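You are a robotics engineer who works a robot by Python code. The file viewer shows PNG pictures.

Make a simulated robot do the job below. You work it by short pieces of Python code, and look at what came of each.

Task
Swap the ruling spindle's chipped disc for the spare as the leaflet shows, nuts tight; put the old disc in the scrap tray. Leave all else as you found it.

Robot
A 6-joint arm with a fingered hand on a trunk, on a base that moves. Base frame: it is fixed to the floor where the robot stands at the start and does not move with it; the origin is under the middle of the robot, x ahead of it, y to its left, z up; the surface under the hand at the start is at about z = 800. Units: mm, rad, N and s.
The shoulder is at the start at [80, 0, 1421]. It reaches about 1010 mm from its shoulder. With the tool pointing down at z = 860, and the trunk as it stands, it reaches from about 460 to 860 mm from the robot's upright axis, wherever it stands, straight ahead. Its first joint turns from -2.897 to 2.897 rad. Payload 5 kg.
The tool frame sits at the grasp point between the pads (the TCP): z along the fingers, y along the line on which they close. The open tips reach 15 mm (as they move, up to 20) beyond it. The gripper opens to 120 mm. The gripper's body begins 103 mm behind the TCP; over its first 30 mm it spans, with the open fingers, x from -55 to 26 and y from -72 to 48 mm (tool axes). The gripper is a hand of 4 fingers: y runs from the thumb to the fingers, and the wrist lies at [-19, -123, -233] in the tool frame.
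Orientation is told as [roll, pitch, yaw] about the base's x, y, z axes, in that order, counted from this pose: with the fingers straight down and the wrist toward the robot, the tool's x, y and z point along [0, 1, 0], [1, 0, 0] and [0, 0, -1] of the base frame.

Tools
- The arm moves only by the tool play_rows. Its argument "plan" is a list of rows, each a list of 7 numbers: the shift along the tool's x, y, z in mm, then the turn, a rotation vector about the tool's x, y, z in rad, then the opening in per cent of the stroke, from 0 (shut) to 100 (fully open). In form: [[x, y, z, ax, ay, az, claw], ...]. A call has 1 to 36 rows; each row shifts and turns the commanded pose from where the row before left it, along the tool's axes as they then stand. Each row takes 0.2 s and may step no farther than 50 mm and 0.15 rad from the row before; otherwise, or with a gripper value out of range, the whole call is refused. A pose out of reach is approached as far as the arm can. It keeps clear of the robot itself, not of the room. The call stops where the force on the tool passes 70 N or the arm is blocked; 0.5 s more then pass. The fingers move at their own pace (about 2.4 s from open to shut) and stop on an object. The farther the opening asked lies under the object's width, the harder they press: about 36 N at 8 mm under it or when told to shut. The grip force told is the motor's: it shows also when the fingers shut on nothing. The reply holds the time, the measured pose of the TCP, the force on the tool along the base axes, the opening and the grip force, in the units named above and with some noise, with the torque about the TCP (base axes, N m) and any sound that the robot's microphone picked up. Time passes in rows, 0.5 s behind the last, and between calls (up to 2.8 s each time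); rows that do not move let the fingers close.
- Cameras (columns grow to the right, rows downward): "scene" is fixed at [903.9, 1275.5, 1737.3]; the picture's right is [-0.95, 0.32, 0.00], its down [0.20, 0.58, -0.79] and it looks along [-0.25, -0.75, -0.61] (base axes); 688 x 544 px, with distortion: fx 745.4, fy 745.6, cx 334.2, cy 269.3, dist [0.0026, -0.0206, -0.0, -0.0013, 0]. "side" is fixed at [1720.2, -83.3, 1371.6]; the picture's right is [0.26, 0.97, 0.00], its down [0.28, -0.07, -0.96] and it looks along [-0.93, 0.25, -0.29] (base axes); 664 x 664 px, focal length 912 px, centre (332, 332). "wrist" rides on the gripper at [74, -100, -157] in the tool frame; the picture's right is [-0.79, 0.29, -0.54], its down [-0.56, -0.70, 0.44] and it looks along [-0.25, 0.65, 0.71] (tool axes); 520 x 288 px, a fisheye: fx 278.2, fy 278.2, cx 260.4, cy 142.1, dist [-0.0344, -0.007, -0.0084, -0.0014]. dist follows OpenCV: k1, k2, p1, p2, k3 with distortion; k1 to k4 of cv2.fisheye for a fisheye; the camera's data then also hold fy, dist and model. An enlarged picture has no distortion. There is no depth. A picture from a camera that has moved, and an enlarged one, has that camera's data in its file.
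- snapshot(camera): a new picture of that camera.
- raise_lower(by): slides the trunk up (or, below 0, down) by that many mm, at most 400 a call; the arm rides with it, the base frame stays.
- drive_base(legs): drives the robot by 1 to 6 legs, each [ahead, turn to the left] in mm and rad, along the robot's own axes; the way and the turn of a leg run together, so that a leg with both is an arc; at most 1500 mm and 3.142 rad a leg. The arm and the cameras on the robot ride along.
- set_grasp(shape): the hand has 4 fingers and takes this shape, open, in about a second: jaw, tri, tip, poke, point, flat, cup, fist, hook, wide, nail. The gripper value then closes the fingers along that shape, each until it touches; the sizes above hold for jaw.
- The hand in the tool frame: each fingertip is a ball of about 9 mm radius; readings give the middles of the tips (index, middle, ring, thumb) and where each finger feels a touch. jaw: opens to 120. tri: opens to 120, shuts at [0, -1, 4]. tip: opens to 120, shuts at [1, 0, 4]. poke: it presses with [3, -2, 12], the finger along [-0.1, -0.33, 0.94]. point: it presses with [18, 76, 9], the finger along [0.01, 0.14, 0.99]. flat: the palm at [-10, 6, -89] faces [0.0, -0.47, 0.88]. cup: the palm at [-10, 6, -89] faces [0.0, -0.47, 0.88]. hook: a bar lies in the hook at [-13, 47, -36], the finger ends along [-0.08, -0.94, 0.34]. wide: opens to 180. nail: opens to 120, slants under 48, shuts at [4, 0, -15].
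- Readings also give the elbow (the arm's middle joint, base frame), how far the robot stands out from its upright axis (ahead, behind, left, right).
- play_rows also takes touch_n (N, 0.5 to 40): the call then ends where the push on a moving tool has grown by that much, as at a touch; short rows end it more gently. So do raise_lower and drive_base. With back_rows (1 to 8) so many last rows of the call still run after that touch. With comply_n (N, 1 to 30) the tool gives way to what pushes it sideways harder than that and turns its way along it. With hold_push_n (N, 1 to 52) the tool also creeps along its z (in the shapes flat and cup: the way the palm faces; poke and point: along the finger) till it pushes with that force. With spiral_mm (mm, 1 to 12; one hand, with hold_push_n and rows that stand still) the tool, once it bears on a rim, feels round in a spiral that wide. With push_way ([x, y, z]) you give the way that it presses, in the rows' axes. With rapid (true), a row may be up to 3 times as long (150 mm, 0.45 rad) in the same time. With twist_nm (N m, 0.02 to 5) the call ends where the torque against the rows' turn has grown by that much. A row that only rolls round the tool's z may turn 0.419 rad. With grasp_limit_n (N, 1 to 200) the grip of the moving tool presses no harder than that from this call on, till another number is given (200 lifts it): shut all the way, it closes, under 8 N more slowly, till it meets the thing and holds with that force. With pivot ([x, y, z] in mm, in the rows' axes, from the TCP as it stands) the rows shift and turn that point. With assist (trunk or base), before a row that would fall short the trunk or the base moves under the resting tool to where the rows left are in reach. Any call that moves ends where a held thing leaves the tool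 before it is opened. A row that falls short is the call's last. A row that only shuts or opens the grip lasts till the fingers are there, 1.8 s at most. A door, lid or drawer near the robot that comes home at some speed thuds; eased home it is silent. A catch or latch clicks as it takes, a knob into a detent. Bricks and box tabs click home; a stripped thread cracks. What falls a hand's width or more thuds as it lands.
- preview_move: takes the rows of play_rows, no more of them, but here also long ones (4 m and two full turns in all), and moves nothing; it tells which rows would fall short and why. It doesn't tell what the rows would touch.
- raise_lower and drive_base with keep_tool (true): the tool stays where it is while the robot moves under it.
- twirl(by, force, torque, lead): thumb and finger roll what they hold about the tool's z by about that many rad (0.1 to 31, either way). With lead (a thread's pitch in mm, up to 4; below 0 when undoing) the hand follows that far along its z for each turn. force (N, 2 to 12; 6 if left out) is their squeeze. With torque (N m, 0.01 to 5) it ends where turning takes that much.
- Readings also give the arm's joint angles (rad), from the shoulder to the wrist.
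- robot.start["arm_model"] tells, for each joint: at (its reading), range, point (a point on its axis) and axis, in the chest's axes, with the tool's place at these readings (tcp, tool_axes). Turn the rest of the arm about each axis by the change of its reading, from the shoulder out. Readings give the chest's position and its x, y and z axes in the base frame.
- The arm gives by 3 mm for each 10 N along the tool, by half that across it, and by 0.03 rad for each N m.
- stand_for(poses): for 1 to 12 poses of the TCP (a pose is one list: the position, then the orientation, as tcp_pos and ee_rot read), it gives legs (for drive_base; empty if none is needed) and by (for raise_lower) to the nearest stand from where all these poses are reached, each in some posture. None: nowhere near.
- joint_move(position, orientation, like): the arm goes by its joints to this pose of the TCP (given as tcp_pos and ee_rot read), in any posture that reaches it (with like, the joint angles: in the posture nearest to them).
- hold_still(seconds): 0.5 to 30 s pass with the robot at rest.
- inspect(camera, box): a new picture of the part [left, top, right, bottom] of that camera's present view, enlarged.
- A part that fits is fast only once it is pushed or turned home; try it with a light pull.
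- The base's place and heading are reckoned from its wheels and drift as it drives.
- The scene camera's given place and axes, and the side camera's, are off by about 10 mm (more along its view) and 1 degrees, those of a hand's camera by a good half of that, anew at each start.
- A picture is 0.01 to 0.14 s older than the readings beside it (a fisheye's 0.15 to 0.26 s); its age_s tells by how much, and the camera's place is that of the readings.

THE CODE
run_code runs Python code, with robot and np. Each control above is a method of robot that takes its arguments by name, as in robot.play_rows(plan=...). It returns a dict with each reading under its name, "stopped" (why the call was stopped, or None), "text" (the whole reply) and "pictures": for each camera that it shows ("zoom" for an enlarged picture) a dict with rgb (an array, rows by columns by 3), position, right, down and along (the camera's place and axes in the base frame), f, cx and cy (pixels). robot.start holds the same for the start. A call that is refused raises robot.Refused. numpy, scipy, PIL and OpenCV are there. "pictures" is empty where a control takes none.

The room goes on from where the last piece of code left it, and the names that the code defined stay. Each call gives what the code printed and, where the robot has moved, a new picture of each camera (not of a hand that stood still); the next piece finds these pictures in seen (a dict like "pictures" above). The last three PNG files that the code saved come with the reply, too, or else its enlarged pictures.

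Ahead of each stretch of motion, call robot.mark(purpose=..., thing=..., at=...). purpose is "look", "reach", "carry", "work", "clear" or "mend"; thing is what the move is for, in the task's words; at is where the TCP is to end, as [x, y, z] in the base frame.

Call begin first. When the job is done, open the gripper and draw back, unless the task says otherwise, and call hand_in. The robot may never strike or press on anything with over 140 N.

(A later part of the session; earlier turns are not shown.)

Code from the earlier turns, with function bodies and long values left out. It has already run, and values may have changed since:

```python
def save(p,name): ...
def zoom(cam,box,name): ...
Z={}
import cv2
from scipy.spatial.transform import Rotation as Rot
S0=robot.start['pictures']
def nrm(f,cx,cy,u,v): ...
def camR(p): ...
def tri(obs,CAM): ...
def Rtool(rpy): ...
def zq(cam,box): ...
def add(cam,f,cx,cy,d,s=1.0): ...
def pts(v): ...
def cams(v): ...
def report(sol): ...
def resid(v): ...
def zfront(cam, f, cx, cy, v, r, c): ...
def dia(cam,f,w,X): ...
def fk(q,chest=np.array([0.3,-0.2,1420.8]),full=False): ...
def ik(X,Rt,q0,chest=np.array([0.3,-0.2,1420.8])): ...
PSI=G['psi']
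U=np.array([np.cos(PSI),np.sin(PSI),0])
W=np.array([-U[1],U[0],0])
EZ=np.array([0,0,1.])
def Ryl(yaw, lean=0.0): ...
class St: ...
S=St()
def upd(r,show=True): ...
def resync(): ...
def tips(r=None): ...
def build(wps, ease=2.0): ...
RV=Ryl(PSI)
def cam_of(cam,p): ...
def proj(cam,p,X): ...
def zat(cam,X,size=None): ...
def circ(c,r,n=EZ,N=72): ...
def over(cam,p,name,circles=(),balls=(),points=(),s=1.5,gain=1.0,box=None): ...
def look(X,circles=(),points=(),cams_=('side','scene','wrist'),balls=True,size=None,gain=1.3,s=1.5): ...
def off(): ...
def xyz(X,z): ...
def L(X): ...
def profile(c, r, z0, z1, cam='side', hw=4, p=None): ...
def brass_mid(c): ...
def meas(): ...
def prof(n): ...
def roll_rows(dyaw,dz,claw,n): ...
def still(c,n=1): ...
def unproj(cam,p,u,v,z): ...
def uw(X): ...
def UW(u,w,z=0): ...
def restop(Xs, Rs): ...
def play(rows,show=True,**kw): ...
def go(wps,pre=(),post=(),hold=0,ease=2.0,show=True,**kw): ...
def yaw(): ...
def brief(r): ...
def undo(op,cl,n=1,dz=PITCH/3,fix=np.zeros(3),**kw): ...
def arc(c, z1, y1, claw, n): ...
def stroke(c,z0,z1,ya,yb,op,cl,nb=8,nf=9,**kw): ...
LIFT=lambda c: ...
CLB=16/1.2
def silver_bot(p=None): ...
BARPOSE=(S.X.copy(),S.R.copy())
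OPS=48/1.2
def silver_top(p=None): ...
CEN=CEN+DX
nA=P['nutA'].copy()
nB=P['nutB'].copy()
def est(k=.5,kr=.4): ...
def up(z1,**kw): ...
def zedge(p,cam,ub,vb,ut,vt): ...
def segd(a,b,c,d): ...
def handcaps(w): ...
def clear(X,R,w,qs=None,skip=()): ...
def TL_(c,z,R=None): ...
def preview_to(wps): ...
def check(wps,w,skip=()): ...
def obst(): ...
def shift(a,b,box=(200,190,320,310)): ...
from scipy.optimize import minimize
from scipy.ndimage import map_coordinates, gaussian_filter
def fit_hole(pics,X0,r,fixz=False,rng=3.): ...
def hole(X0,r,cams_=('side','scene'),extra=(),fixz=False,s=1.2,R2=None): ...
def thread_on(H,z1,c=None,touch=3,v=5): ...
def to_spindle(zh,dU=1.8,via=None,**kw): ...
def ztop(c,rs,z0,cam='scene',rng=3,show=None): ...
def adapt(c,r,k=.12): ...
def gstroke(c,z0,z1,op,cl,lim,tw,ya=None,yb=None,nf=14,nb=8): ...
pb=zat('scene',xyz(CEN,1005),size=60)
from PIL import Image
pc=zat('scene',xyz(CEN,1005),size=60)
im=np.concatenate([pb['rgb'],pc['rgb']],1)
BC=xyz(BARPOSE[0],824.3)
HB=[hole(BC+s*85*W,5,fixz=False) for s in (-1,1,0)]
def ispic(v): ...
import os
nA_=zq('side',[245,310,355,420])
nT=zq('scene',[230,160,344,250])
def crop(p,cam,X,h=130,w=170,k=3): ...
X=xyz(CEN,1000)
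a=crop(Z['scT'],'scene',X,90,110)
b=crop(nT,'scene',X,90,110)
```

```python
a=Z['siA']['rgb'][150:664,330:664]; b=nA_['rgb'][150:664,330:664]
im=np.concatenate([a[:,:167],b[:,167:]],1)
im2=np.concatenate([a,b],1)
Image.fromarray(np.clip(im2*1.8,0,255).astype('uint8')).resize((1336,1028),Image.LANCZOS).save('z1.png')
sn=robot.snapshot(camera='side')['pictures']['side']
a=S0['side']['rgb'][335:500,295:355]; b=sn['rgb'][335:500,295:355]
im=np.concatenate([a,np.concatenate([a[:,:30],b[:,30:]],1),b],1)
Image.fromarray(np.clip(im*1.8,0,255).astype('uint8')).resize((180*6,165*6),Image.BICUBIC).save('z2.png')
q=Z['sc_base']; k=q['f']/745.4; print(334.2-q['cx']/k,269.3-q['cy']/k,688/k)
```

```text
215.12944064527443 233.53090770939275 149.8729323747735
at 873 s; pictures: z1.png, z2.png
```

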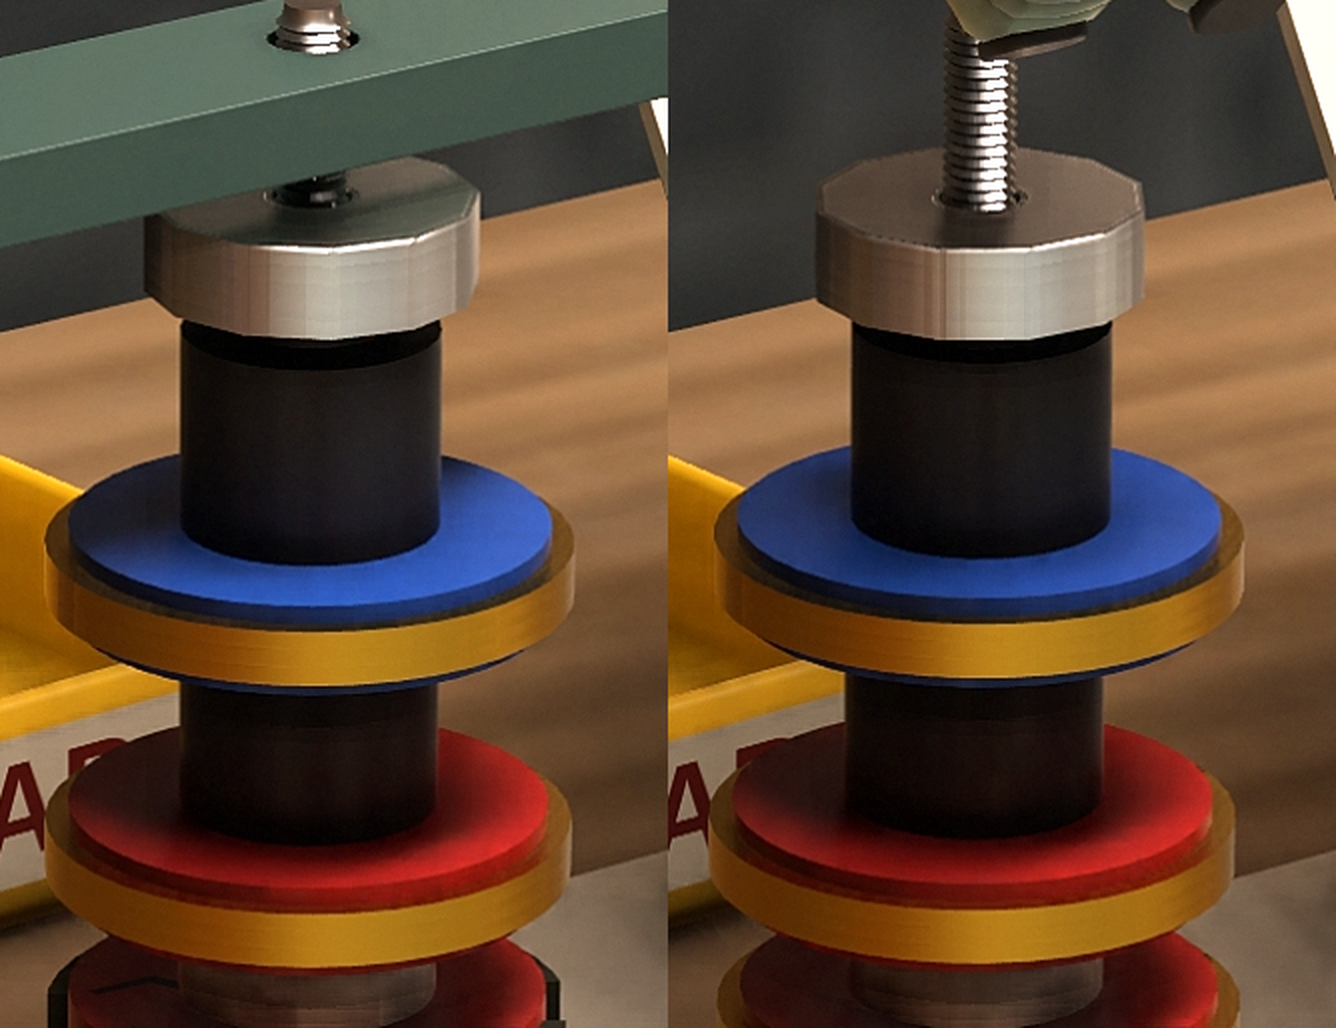

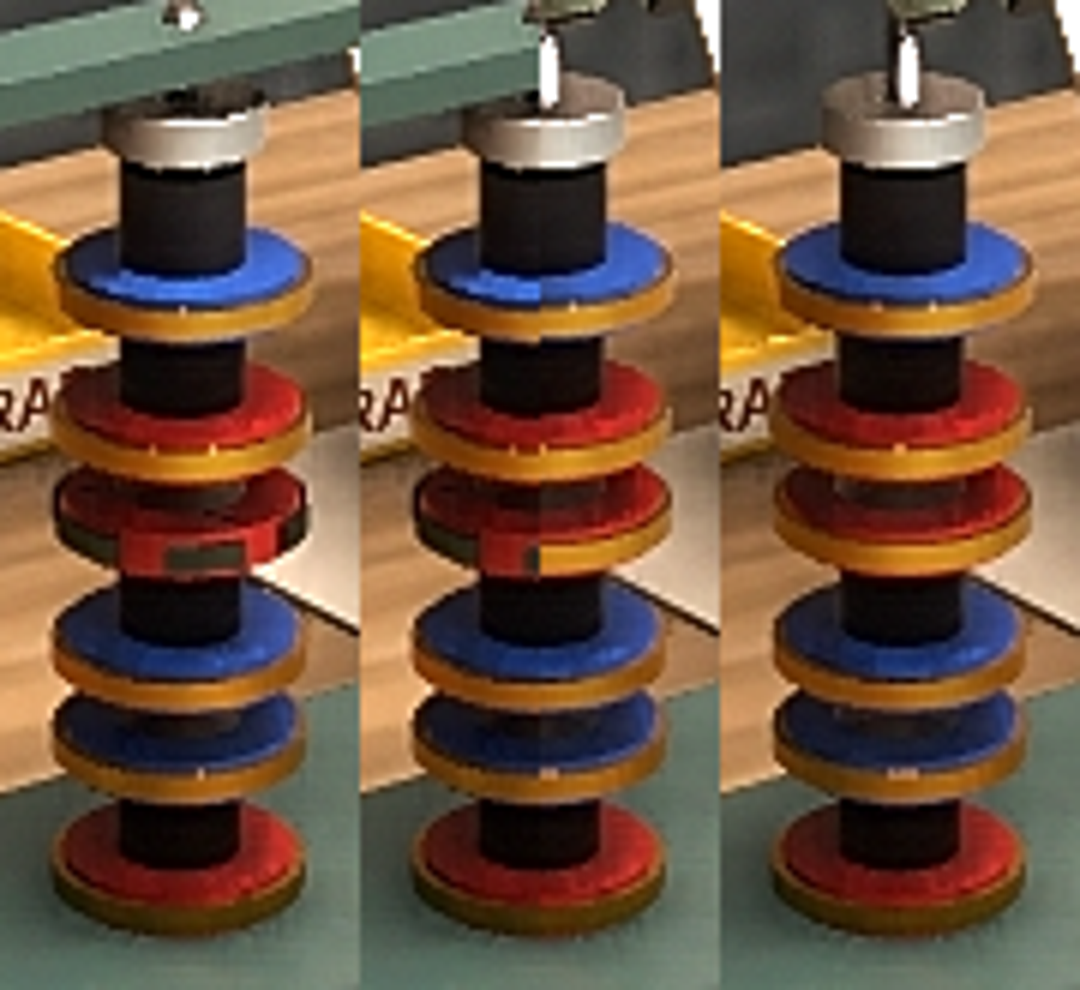

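```python
tg=np.array([616.3,-86.0,824.5]); RB=Ryl(.381)
robot.mark(purpose='reach',thing='crossbar',at=list(tg))
est()
wps=[dict(X=xyz(S.X,1078),b=20),dict(X=UW(560,-215,1074),b=70,R=RB),dict(X=xyz(tg,920),b=50,w=46),dict(X=xyz(tg,850),v=20)]
r=go(wps); print(est())
r=go([dict(X=tg,R=RB,v=9)],post=still(CLB,1),ease=1.5,grasp_limit_n=20)
o=look(xyz(tg,824.2),circles=[(np.array([615.99,-86.13,824.24]),5)],cams_=('side','scene'),s=1.2)
```

```text
t 876.5 stop None tcp [614.8, -85.7, 849.0] rot [0.002, -0.002, 0.383] F [0.3, 0.1, 0.0] T [-0.02, -0.01, -0.01] w 48.1 gf 0.1
    fingertips: [[10.4, 33.6, 5.3], [-11.8, 32.5, 4.6], [-33.1, -8.1, -66.6], [0.2, -33.7, 3.4]] | joints allow a turn about the tool's z of: [2.443, -2.443]
    rows 17 cmd [616.3 -86.  850. ] meas-cmd [-1.5  0.3 -1. ] fk-cmd [-2.35  1.61 -0.77] drot [ 2.6  -1.11  2.  ]
[-1.93  0.96 -0.88]
t 879.2 stop None tcp [616.4, -85.0, 824.0] rot [0.0, -0.002, 0.38] F [0.9, 0.3, -0.9] T [0.04, -0.01, -0.05] w 24.2 gf 19.6
    fingertips: [[11.1, 20.1, 4.9], [-11.6, 20.7, 4.5], [-32.1, -7.8, -71.9], [0.3, -20.8, 2.9]] | touch: [[11.2, 14.2, 4.3], [-11.9, 14.1, 3.9], -, [-0.2, -14.6, 2.9]] | joints allow a turn about the tool's z of: [3.316, -1.92]
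    rows 6 cmd [616.3 -86.  824.5] meas-cmd [ 0.1  1.  -0.5] fk-cmd [-2.18  1.78 -0.81] drot [ 0.74 -1.86 -1.  ]
side f,cx,cy 5506.1 1714.3 -664.0
scene f,cx,cy 4500.9 761.6 643.5
at 879 s; pictures: scene, wrist, side, z1.png, z2.png
```

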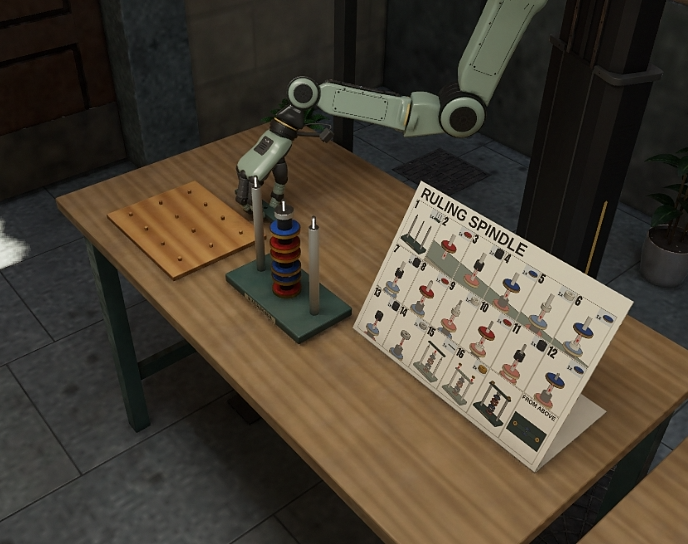

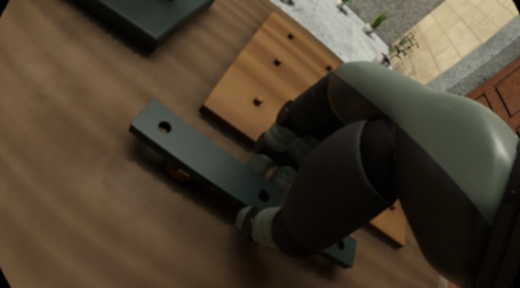

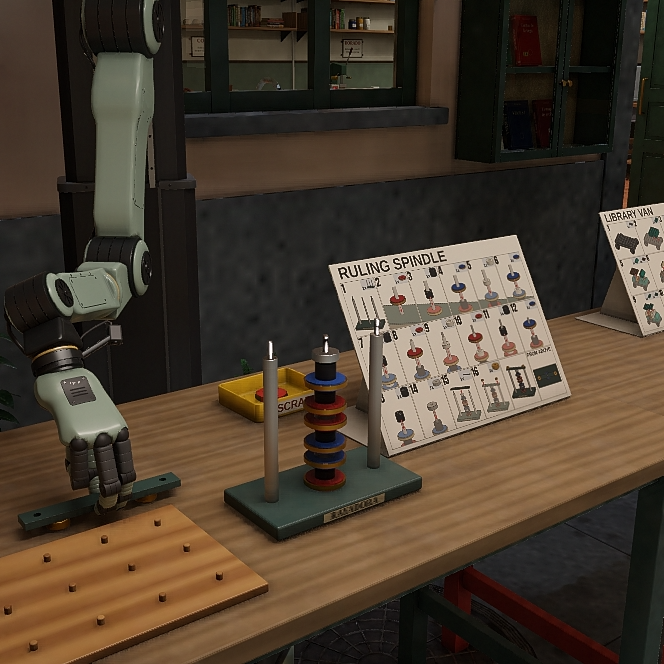

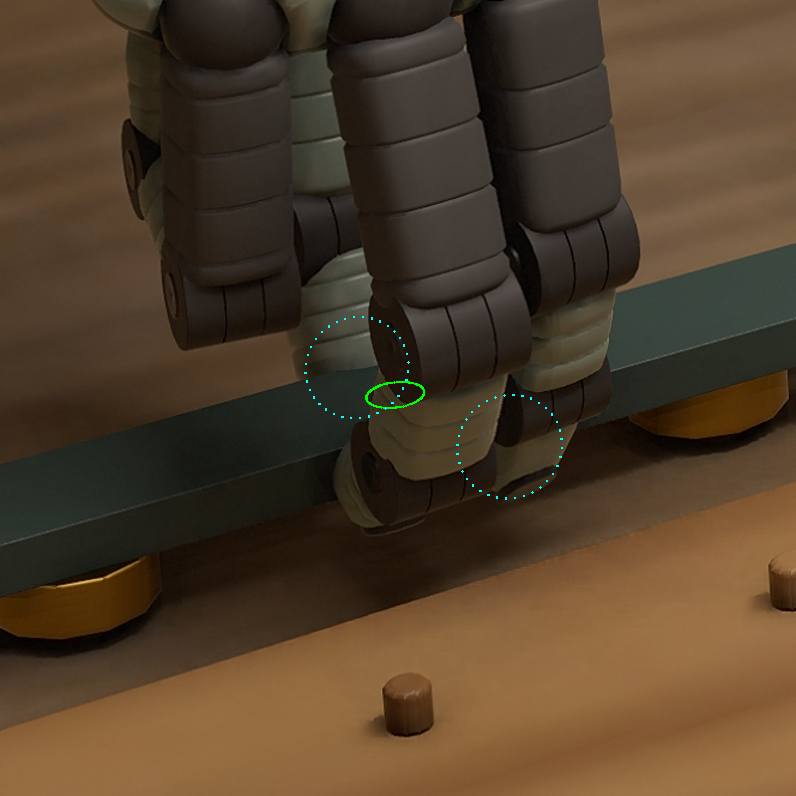

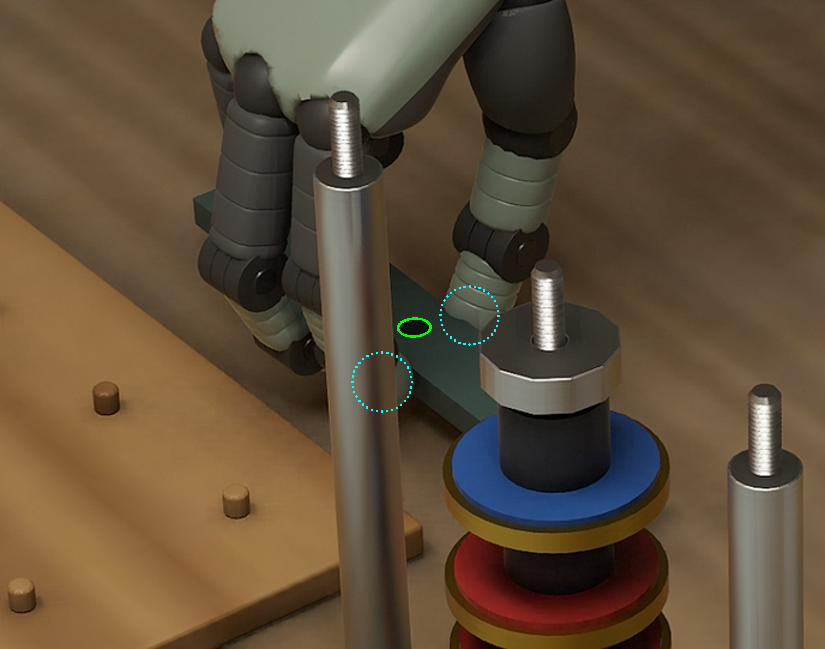

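```python
robot.mark(purpose='carry',thing='crossbar',at=[*CEN[:2],1025.5])
tg=CEN+np.array([.3,.1,0])
wps=[dict(X=xyz(S.X,S.X[2]+14),b=0,v=7),dict(X=xyz(S.X,930),b=50,v=30),dict(X=UW(550,-215,1082),b=70,v=30),dict(X=xyz(tg,1078),b=20,R=RV,v=30),dict(X=xyz(tg,1053),v=10)]
r=go(wps); print(est())
HA=hole(xyz(nA,S.X[2]-.5),5,extra=[(xyz(nA,1037),3)])
os.replace('z1.png','z3.png')
HB=hole(xyz(nB,S.X[2]-.5),5,extra=[(xyz(nB,1037),3)])
print(np.linalg.norm(HA-HB))
```

```text
t 884.4 stop None tcp [645.3, 202.9, 1052.6] rot [0.0, -0.002, 0.38] F [-0.1, -0.1, -1.5] T [-0.01, 0.0, 0.0] w 23.1 gf 19.9
    fingertips: [[11.1, 20.1, 4.9], [-12.0, 20.5, 4.7], [-33.0, -5.6, -78.0], [-1.2, -21.2, 2.8]] | touch: [[10.6, 14.8, 3.8], [-10.2, 13.9, 4.6], -, [-0.2, -13.7, 3.3]] | joints allow a turn about the tool's z of: [1.222, -1.222]
    rows 24 cmd [ 644.51  202.57 1053.  ] meas-cmd [ 0.79  0.33 -0.4 ] fk-cmd [-0.01  1.1   0.45] drot [ 0.74 -1.86 -3.  ]
[0.41 0.73 0.47]
hole [ 679.23  122.59 1050.98] from guess [ 3.28 -1.09 -1.76]
hole [ 613.54  279.71 1054.22] from guess [ 1.08 -1.55  1.49]
170.32837872204863
at 884 s; pictures: scene, wrist, side, z3.png, z1.png, z2.png
```

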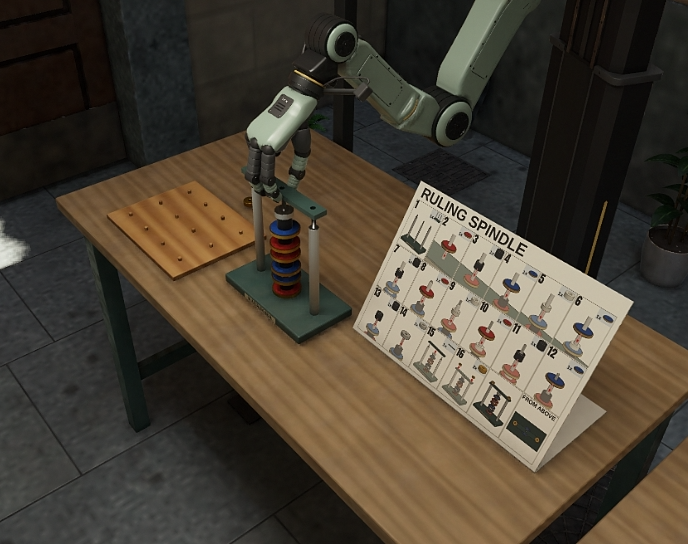

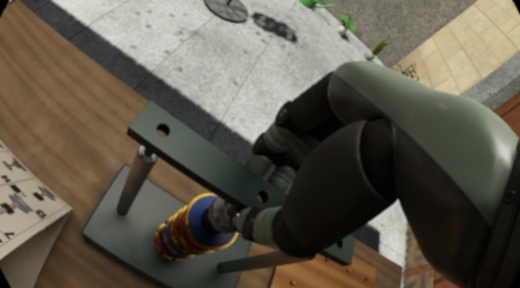

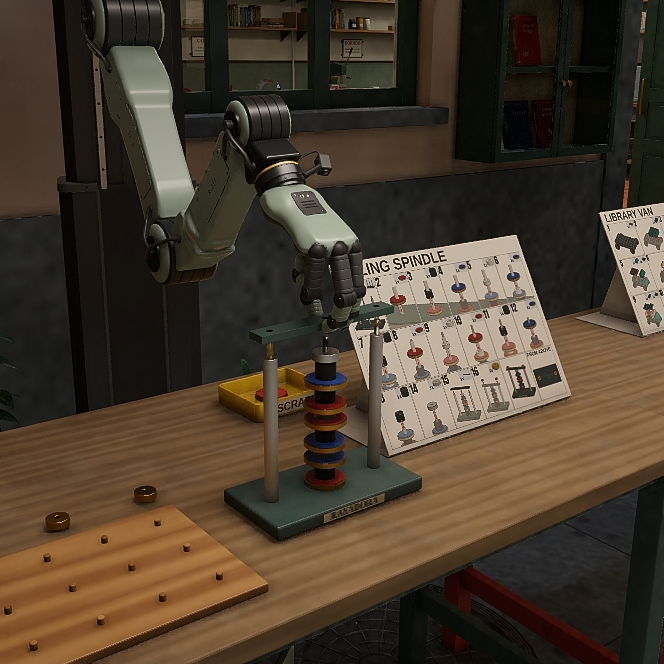

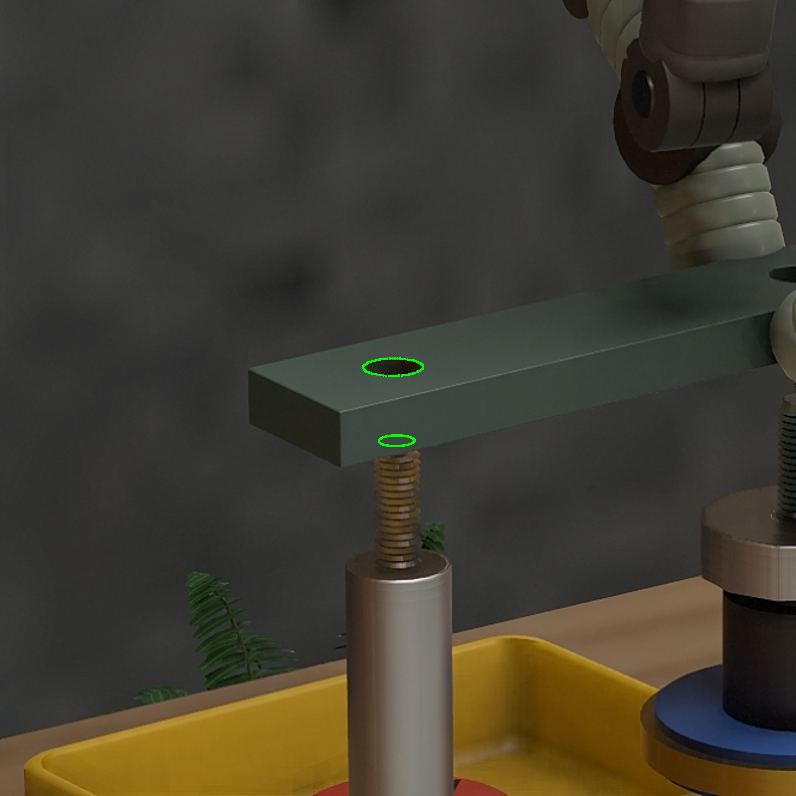

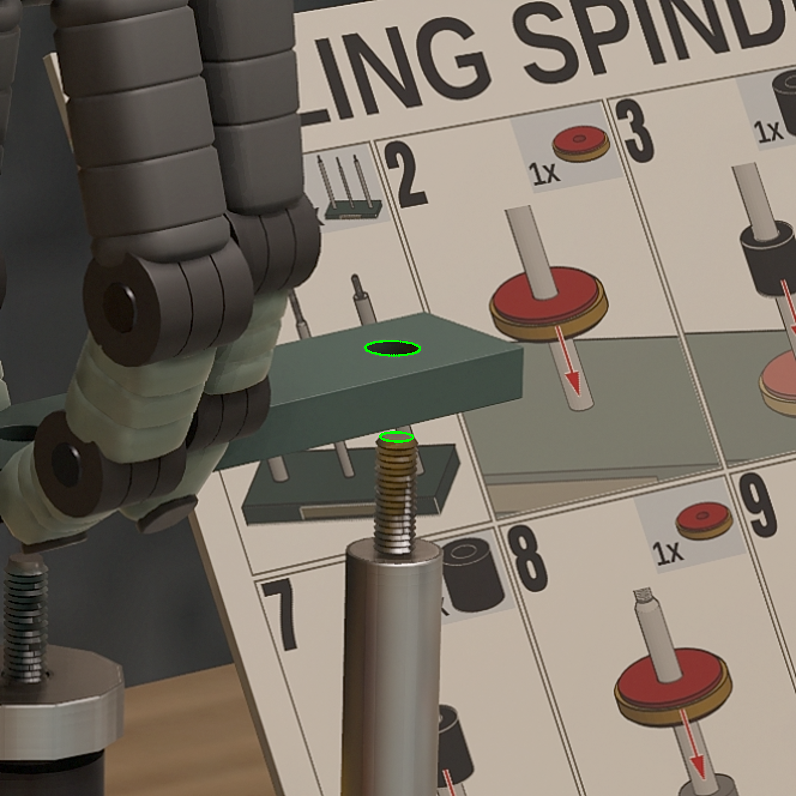

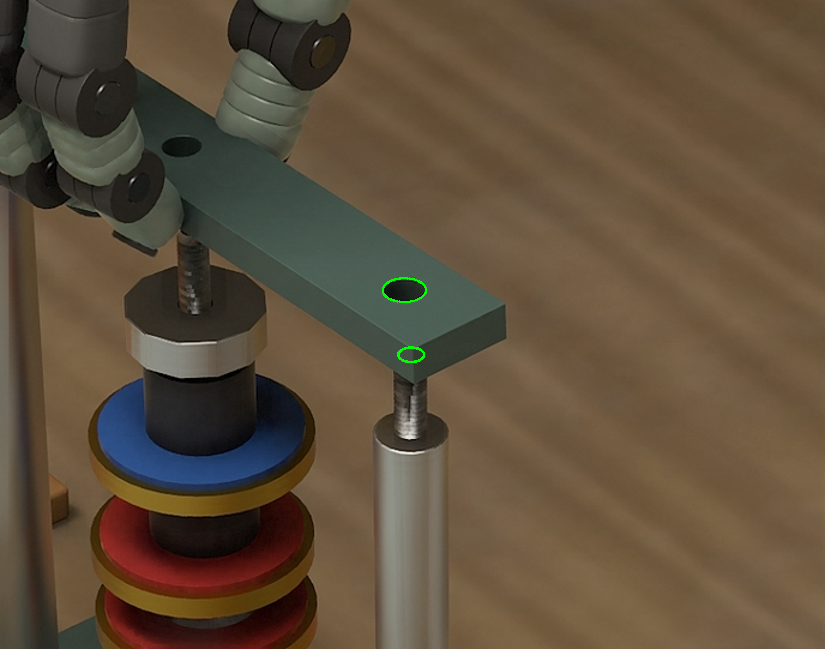

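```python
def ringscore(cam,p,im,X,r,N=None):
    t=np.linspace(0,2*np.pi,60,endpoint=False)[:,None]; ring=np.c_[np.cos(t),np.sin(t),0*t]
    uv=proj(cam,p,X+r*ring); tg_=np.roll(uv,-1,0)-np.roll(uv,1,0); n=np.c_[tg_[:,1],-tg_[:,0]]; n/=np.linalg.norm(n,axis=1)[:,None]
    f=lambda q:np.stack([map_coordinates(im[...,k],[q[:,1]-.5,q[:,0]-.5],order=1) for k in range(3)],1)
    return np.sqrt(np.linalg.norm(f(uv+1.3*n)-f(uv-1.3*n),axis=1)).mean()
views=[('side',-1),('side',1),('scene',1),('scene',0),('side',0)]
pp=[zat(cm,xyz(CEN+s*85*W,1046)) for cm,s in views]; ims=[gaussian_filter(p['rgb'].astype(float),(.8,.8,0)) for p in pp]
def barpts(v,s):
    a=PSI+v[3]/85; d=np.array([-np.sin(a),np.cos(a),v[4]/85]); return xyz(CEN,1052.6)+v[:3]+s*85*d
def sc(v): return -sum(ringscore(cm,p,im,barpts(v,s),5) for (cm,s),p,im in zip(views,pp,ims))
best=None
for v0 in ([1,-1.5,0,0,1.6],[2,-1.3,0,1,1.6],[0,-1.5,.5,-1,1.2],[1,-1.5,.8,0,.8]):
    v0=np.array(v0,float); o=minimize(sc,v0,method='Nelder-Mead',options=dict(xatol=.02,initial_simplex=v0+np.r_[np.zeros((1,5)),.4*np.eye(5)])); print(o.x,o.fun)
    if best is None or o.fun<best.fun: best=o
v=best.x; print([barpts(v,s)-xyz(CEN+s*85*W,0) for s in (-1,0,1)])
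for i,j in enumerate((0,3,4)): over(views[j][0],pp[j],f'z{i+1}.png',[(barpts(v,s),5) for s in (-1,0,1)],gain=1.5,s=1.2)
```

```text
[ 1.93 -1.2  -0.09  0.89  1.71] -32.58334793740226
[ 1.93 -1.2  -0.09  0.89  1.72] -32.583283323018634
[ 1.93 -1.2  -0.09  0.89  1.71] -32.58333466843311
[ 1.39 -1.42  1.1   0.33  0.51] -20.795011070253913
[array([   2.76,   -0.87, 1050.8 ]), array([   1.93,   -1.2 , 1052.51]), array([   1.11,   -1.54, 1054.22])]
at 884 s; pictures: z1.png, z2.png, z3.png
```

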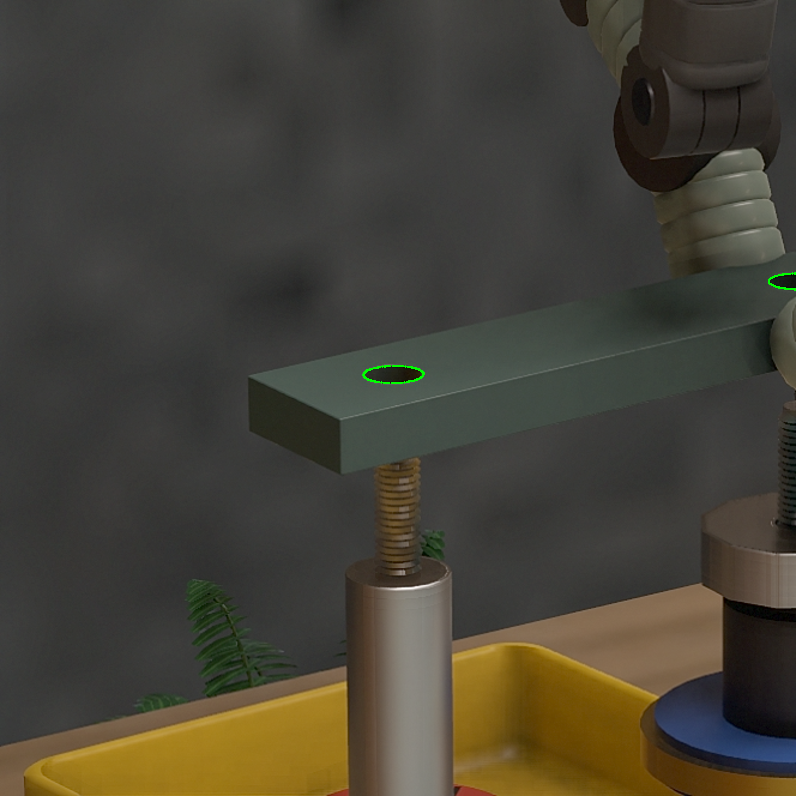

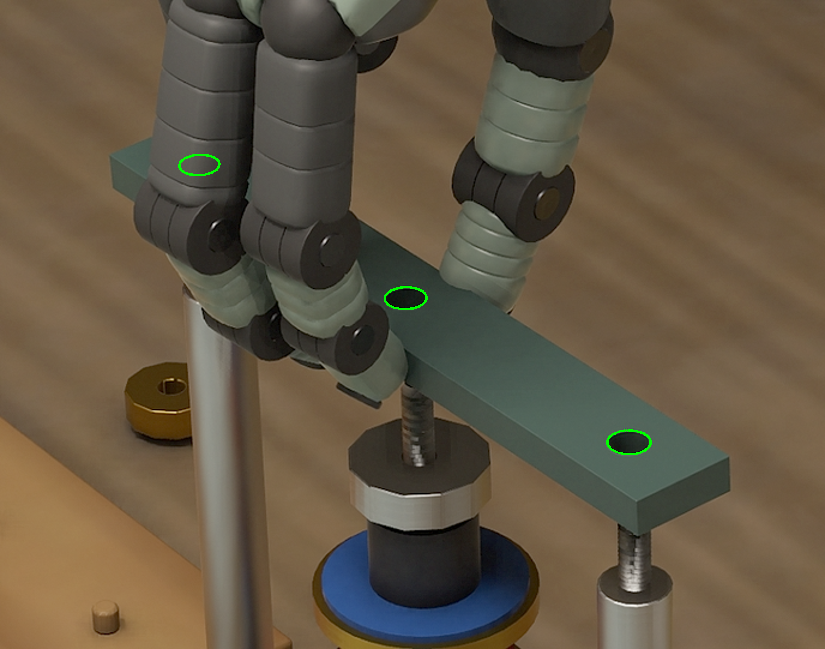

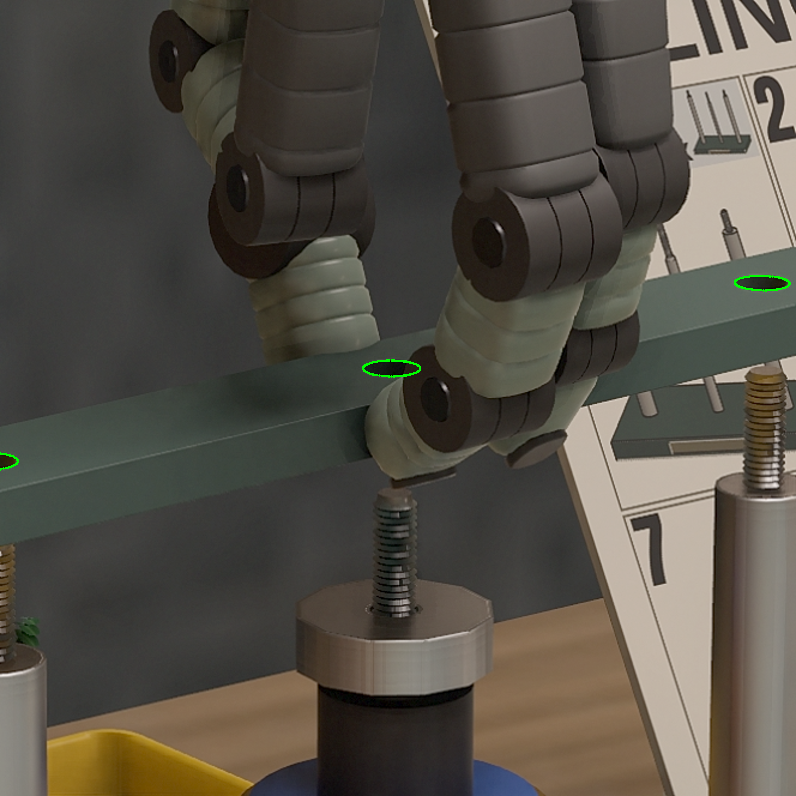

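```python
def barfit(zc,starts):
    global pp,ims
    pp=[zat(cm,xyz(CEN+s*85*W,zc-7)) for cm,s in views]; ims=[gaussian_filter(p['rgb'].astype(float),(.8,.8,0)) for p in pp]
    best=None
    for v0 in starts:
        v0=np.array(v0,float); v0[2]+=zc-1052.6; o=minimize(sc,v0,method='Nelder-Mead',options=dict(xatol=.02,initial_simplex=v0+np.r_[np.zeros((1,5)),.4*np.eye(5)]))
        if best is None or o.fun<best.fun: best=o
    print(best.x,best.fun,[barpts(best.x,s)-xyz(CEN+s*85*W,0) for s in (-1,0,1)]); return best.x
Rn=Rot.from_rotvec(-EZ*v[3]/85).as_matrix()@Rot.from_rotvec(-U*v[4]/85).as_matrix()@S.R
Xn=S.X-np.r_[v[:2],3.8]
r=go([dict(X=Xn,R=Rn,v=3)],ease=1,touch_n=2.5)
v=barfit(1048.7,[[0,0,0,0,0],[.7,0,0,.4,0],[-.7,0,0,-.4,0],[0,.6,0,0,.5],[0,-.6,0,0,-.5],[0,0,.7,0,0],[0,0,-.7,0,0]])
over(views[4][0],pp[4],'z1.png',[(barpts(v,s),5) for s in (-1,0,1)],gain=1.5,s=1.2)
```

```text
t 885.3 stop None tcp [642.2, 203.9, 1048.9] rot [-0.018, 0.002, 0.371] F [-0.2, 0.8, -1.1] T [0.0, -0.05, 0.01] w 23.2 gf 20.3
    fingertips: [[10.7, 20.1, 4.6], [-12.0, 20.5, 4.7], [-33.0, -5.6, -78.0], [0.5, -21.1, 3.4]] | touch: [[10.9, 14.3, 4.1], [-11.8, 13.7, 4.8], -, [-0.5, -13.3, 2.1]] | joints allow a turn about the tool's z of: [1.222, -1.222]
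    rows 3 cmd [ 642.78  204.14 1049.44] meas-cmd [-0.58 -0.24 -0.54] fk-cmd [-0.87 -0.02  0.13] drot [ 0.99  3.42 -0.36]
[-0.98 -0.99 -4.39 -1.2   0.37] -32.879026348662755 [array([  -2.1 ,   -1.44, 1047.84]), array([  -0.98,   -0.99, 1048.21]), array([   0.14,   -0.55, 1048.58])]
at 885 s; pictures: scene, wrist, side, z1.png
```

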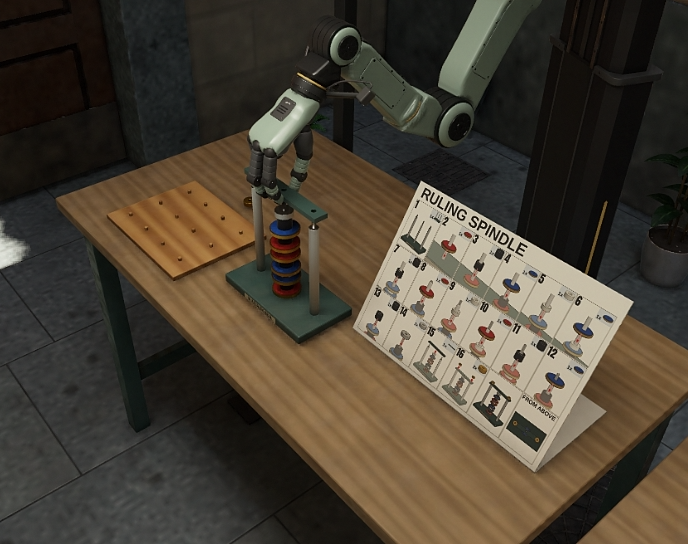

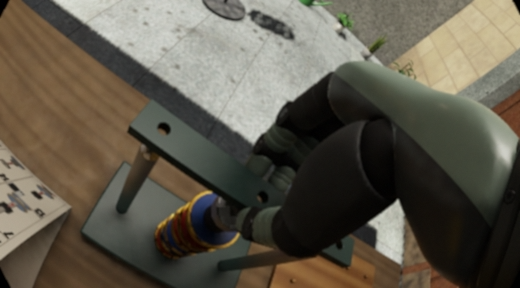

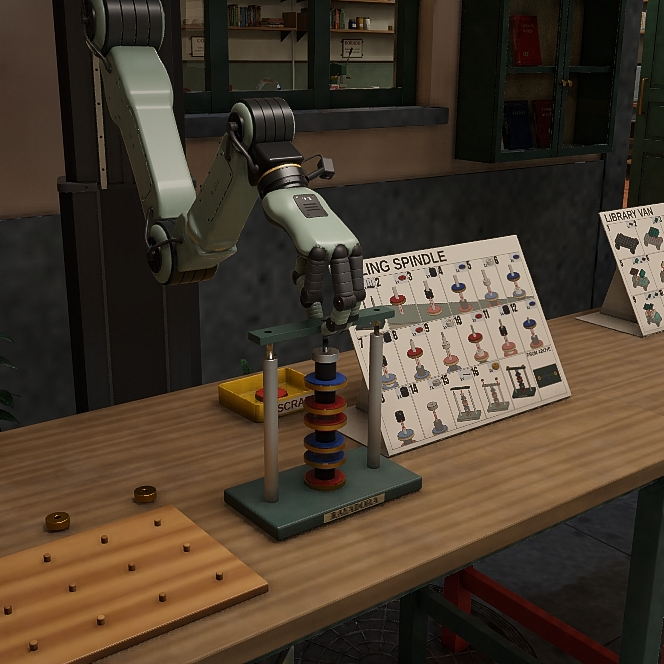

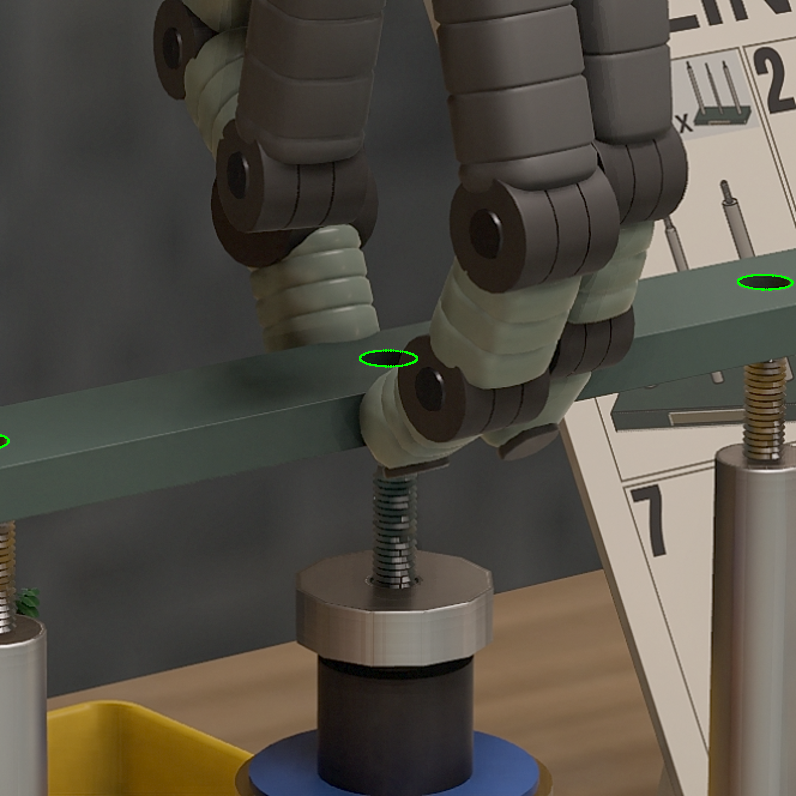

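```python
Rn=Rot.from_rotvec(-EZ*v[3]/85*.8).as_matrix()@Rot.from_rotvec(-U*v[4]/85).as_matrix()@S.R
Xn=S.X-np.r_[v[:2]*.9,.6]
r=go([dict(X=Xn,R=Rn,v=3)],ease=1,touch_n=2.5)
ST0=[[0,0,0,0,0],[.7,0,0,.4,0],[-.7,0,0,-.4,0],[0,.6,0,0,.5],[0,-.6,0,0,-.5],[0,0,.7,0,0],[0,0,-.7,0,0],[.8,0,0,1,0],[0,0,0,-1,0]]
v=barfit(1047.6,ST0)
over(views[4][0],pp[4],'z1.png',[(barpts(v,s),5) for s in (-1,0,1)],gain=1.5,s=1.2)
```

```text
t 886.0 stop None tcp [645.0, 204.2, 1048.1] rot [-0.025, -0.004, 0.379] F [-0.2, 0.4, -2.3] T [0.0, -0.01, 0.02] w 23.2 gf 20.6
    fingertips: [[10.7, 20.1, 4.6], [-12.0, 20.5, 4.7], [-33.0, -5.6, -78.0], [0.5, -21.1, 3.4]] | touch: [[10.8, 13.9, 4.0], [-11.5, 14.3, 4.8], -, [0.1, -13.7, 3.6]] | joints allow a turn about the tool's z of: [1.222, -1.222]
    rows 1 cmd [ 643.66  205.03 1048.84] meas-cmd [ 1.34 -0.83 -0.74] fk-cmd [0.33 0.64 0.8 ] drot [ 0.69 -3.09 -3.66]
[ 0.76  0.5  -4.79 -0.46 -0.13] -32.95555254274765 [array([   0.33,    0.33, 1047.94]), array([   0.76,    0.5 , 1047.81]), array([   1.19,    0.67, 1047.69])]
at 886 s; pictures: scene, wrist, side, z1.png
```

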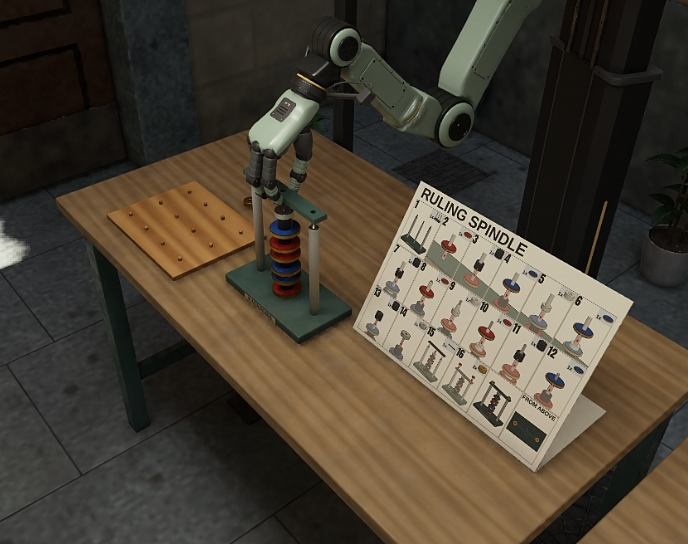

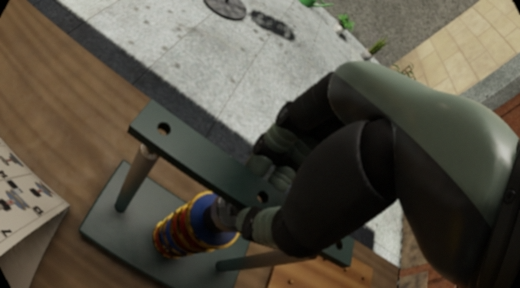

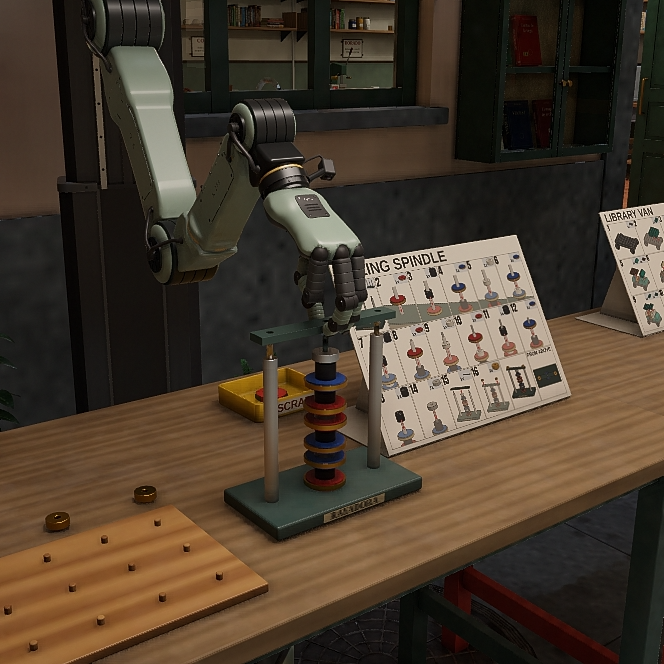

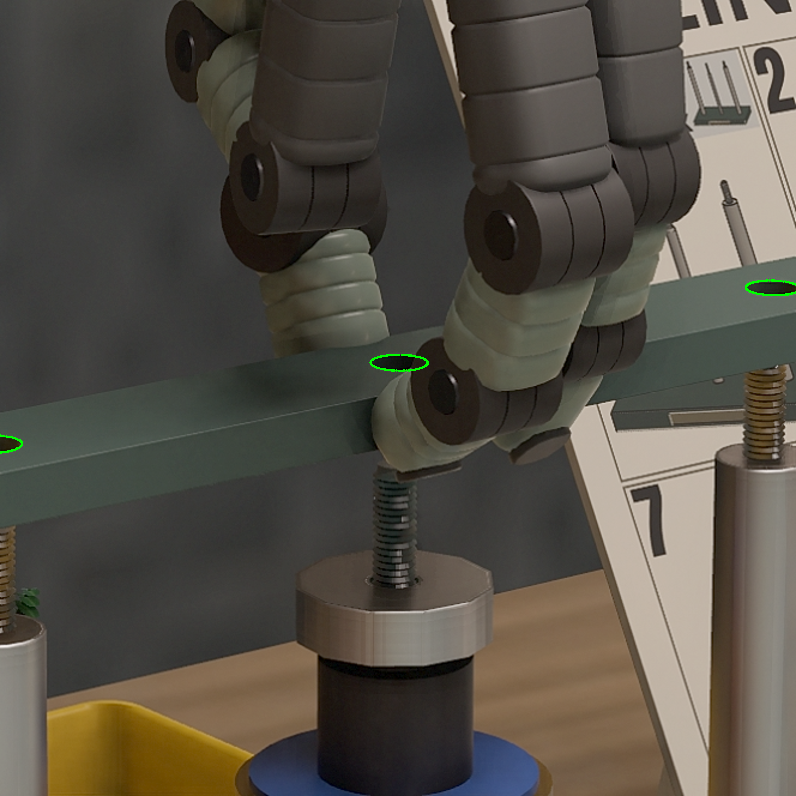

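```python
Rn=Rot.from_rotvec(-EZ*v[3]/85*.7).as_matrix()@S.R
Xn=S.X-np.r_[v[:2]*.65,1.0]
r=go([dict(X=Xn,R=Rn,v=1.2,b=.5),dict(X=xyz(Xn,1025.4),v=3)],ease=1,touch_n=3.5)
v=barfit(1025,ST0)
over(views[4][0],pp[4],'z1.png',[(barpts(v,s),5) for s in (-1,0,1)],gain=1.5,s=1.2)
over(views[3][0],pp[3],'z2.png',[(barpts(v,s),5) for s in (-1,0,1)],gain=1.5,s=1.2)
```

```text
t 888.6 stop stopped in row 10: the force on the tool changed by as much as was asked; the commanded pose now lies on the row's line, as far along as the tool got tcp [643.6, 204.2, 1026.8] rot [-0.024, -0.005, 0.388] F [0.3, 0.9, -0.2] T [0.0, -0.01, 0.01] w 18.9 gf 18.8
    fingertips: [[11.7, 17.1, 4.2], [-11.2, 16.9, 4.0], [-33.0, -5.6, -78.0], [-0.5, -18.9, 2.9]] | touch: [[11.3, 14.2, 4.1], [-11.5, 14.4, 3.8], -, [-0.3, -14.6, 2.5]] | joints allow a turn about the tool's z of: [1.396, -1.396] | stopped in row 10: the force on the tool changed by as much as was asked; the commanded pose now lies on the row's line, as far along as the tool got
    rows 10 cmd [ 643.16  204.7  1027.24] meas-cmd [ 0.44 -0.5  -0.44] fk-cmd [-0.15  0.48  0.47] drot [ 2.01 -3.64  1.52]
[  0.9    0.8  -27.2    0.16   0.08] -25.964723947897053 [array([   1.05,    0.87, 1025.32]), array([   0.9,    0.8, 1025.4]), array([   0.75,    0.74, 1025.48])]
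at 889 s; pictures: scene, wrist, side, z1.png, z2.png
```

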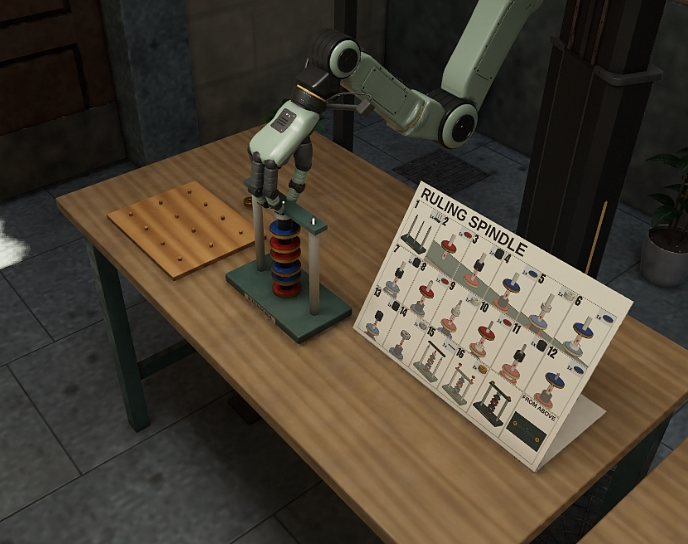

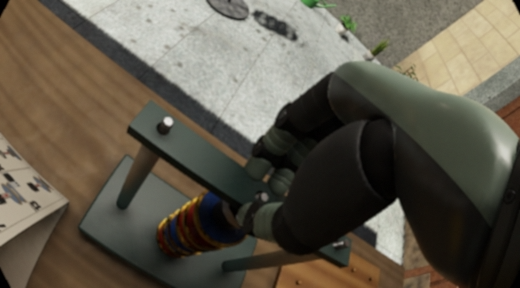

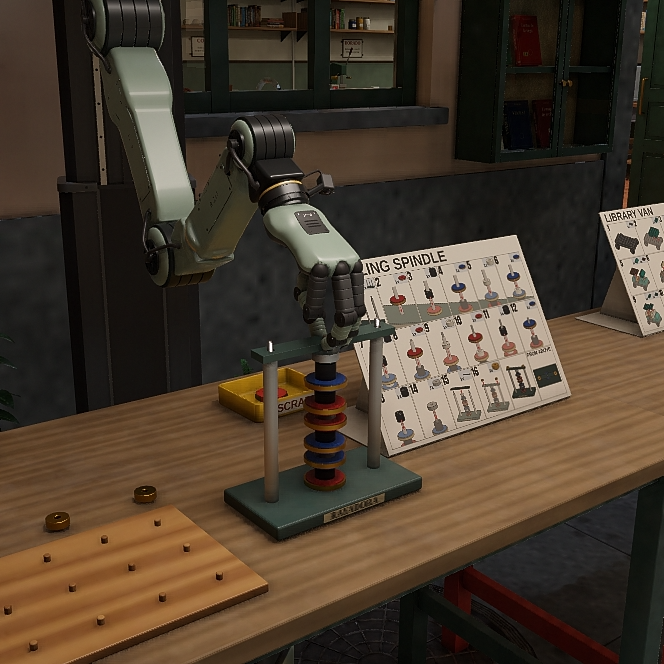

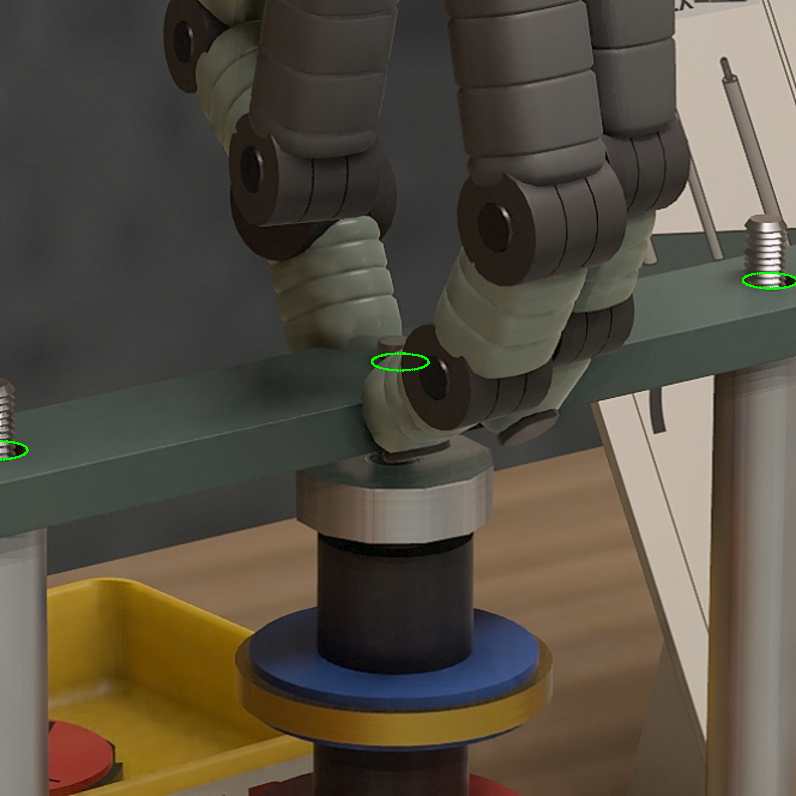

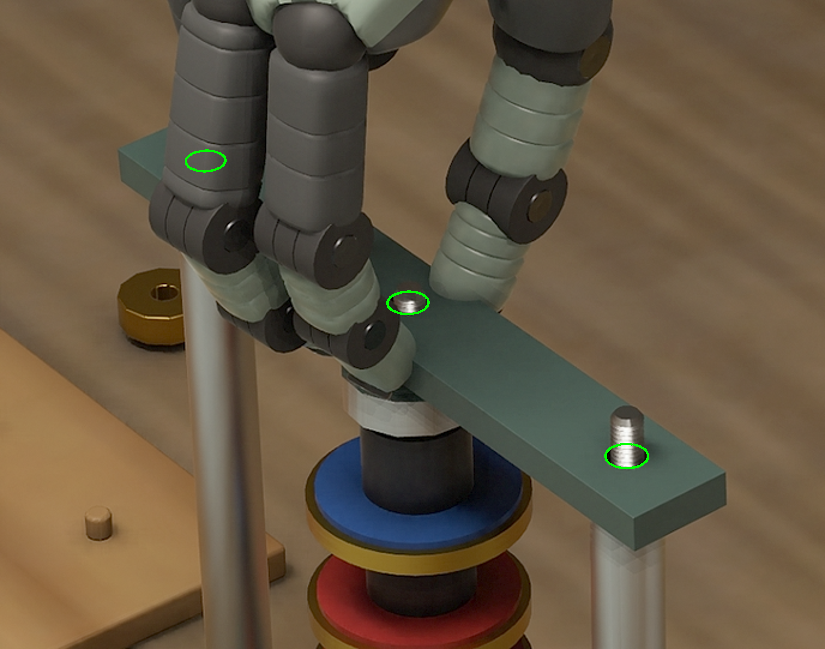

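```python
robot.mark(purpose='clear',thing='crossbar',at=[*S.X[:2],1056])
r=go([dict(X=xyz(S.X,1056),v=16,R=RV)],pre=still(42/1.2,1),ease=1.5); print(est())
NB=hole(np.array([638.0,-142.2,815.2]),4.4,R2=15); os.replace('z2.png','z3.png')
NA=hole(np.array([593.0,-31.0,NB[2]]),4.4,cams_=('side',),fixz=True,R2=15)
v=barfit(1025,ST0[:3])
```

```text
t 891.0 stop None tcp [644.0, 203.7, 1055.4] rot [-0.006, -0.001, 0.38] F [0.4, -1.0, -0.7] T [-0.01, -0.04, -0.03] w 43.0 gf 0.0
    fingertips: [[11.0, 29.9, 4.9], [-10.5, 29.9, 5.3], [-32.5, -10.1, -64.6], [0.4, -31.1, 3.0]] | joints allow a turn about the tool's z of: [1.222, -1.222]
    rows 5 cmd [ 643.16  204.7  1056.  ] meas-cmd [ 0.84 -1.   -0.6 ] fk-cmd [-1.06 -0.31  0.55] drot [-5.2  -3.16 -3.  ]
[-0.11 -0.66 -0.03]
hole [ 639.02 -142.49  814.38] from guess [ 1.02 -0.29 -0.82]
hole [591.94 -31.05 814.38] from guess [-1.06 -0.05  0.  ]
[  0.47   0.61 -27.38   0.11   0.08] -33.4188875949985 [array([   0.57,    0.65, 1025.14]), array([   0.47,    0.61, 1025.22]), array([   0.37,    0.57, 1025.3 ])]
at 891 s; pictures: scene, wrist, side, z3.png, z1.png
```

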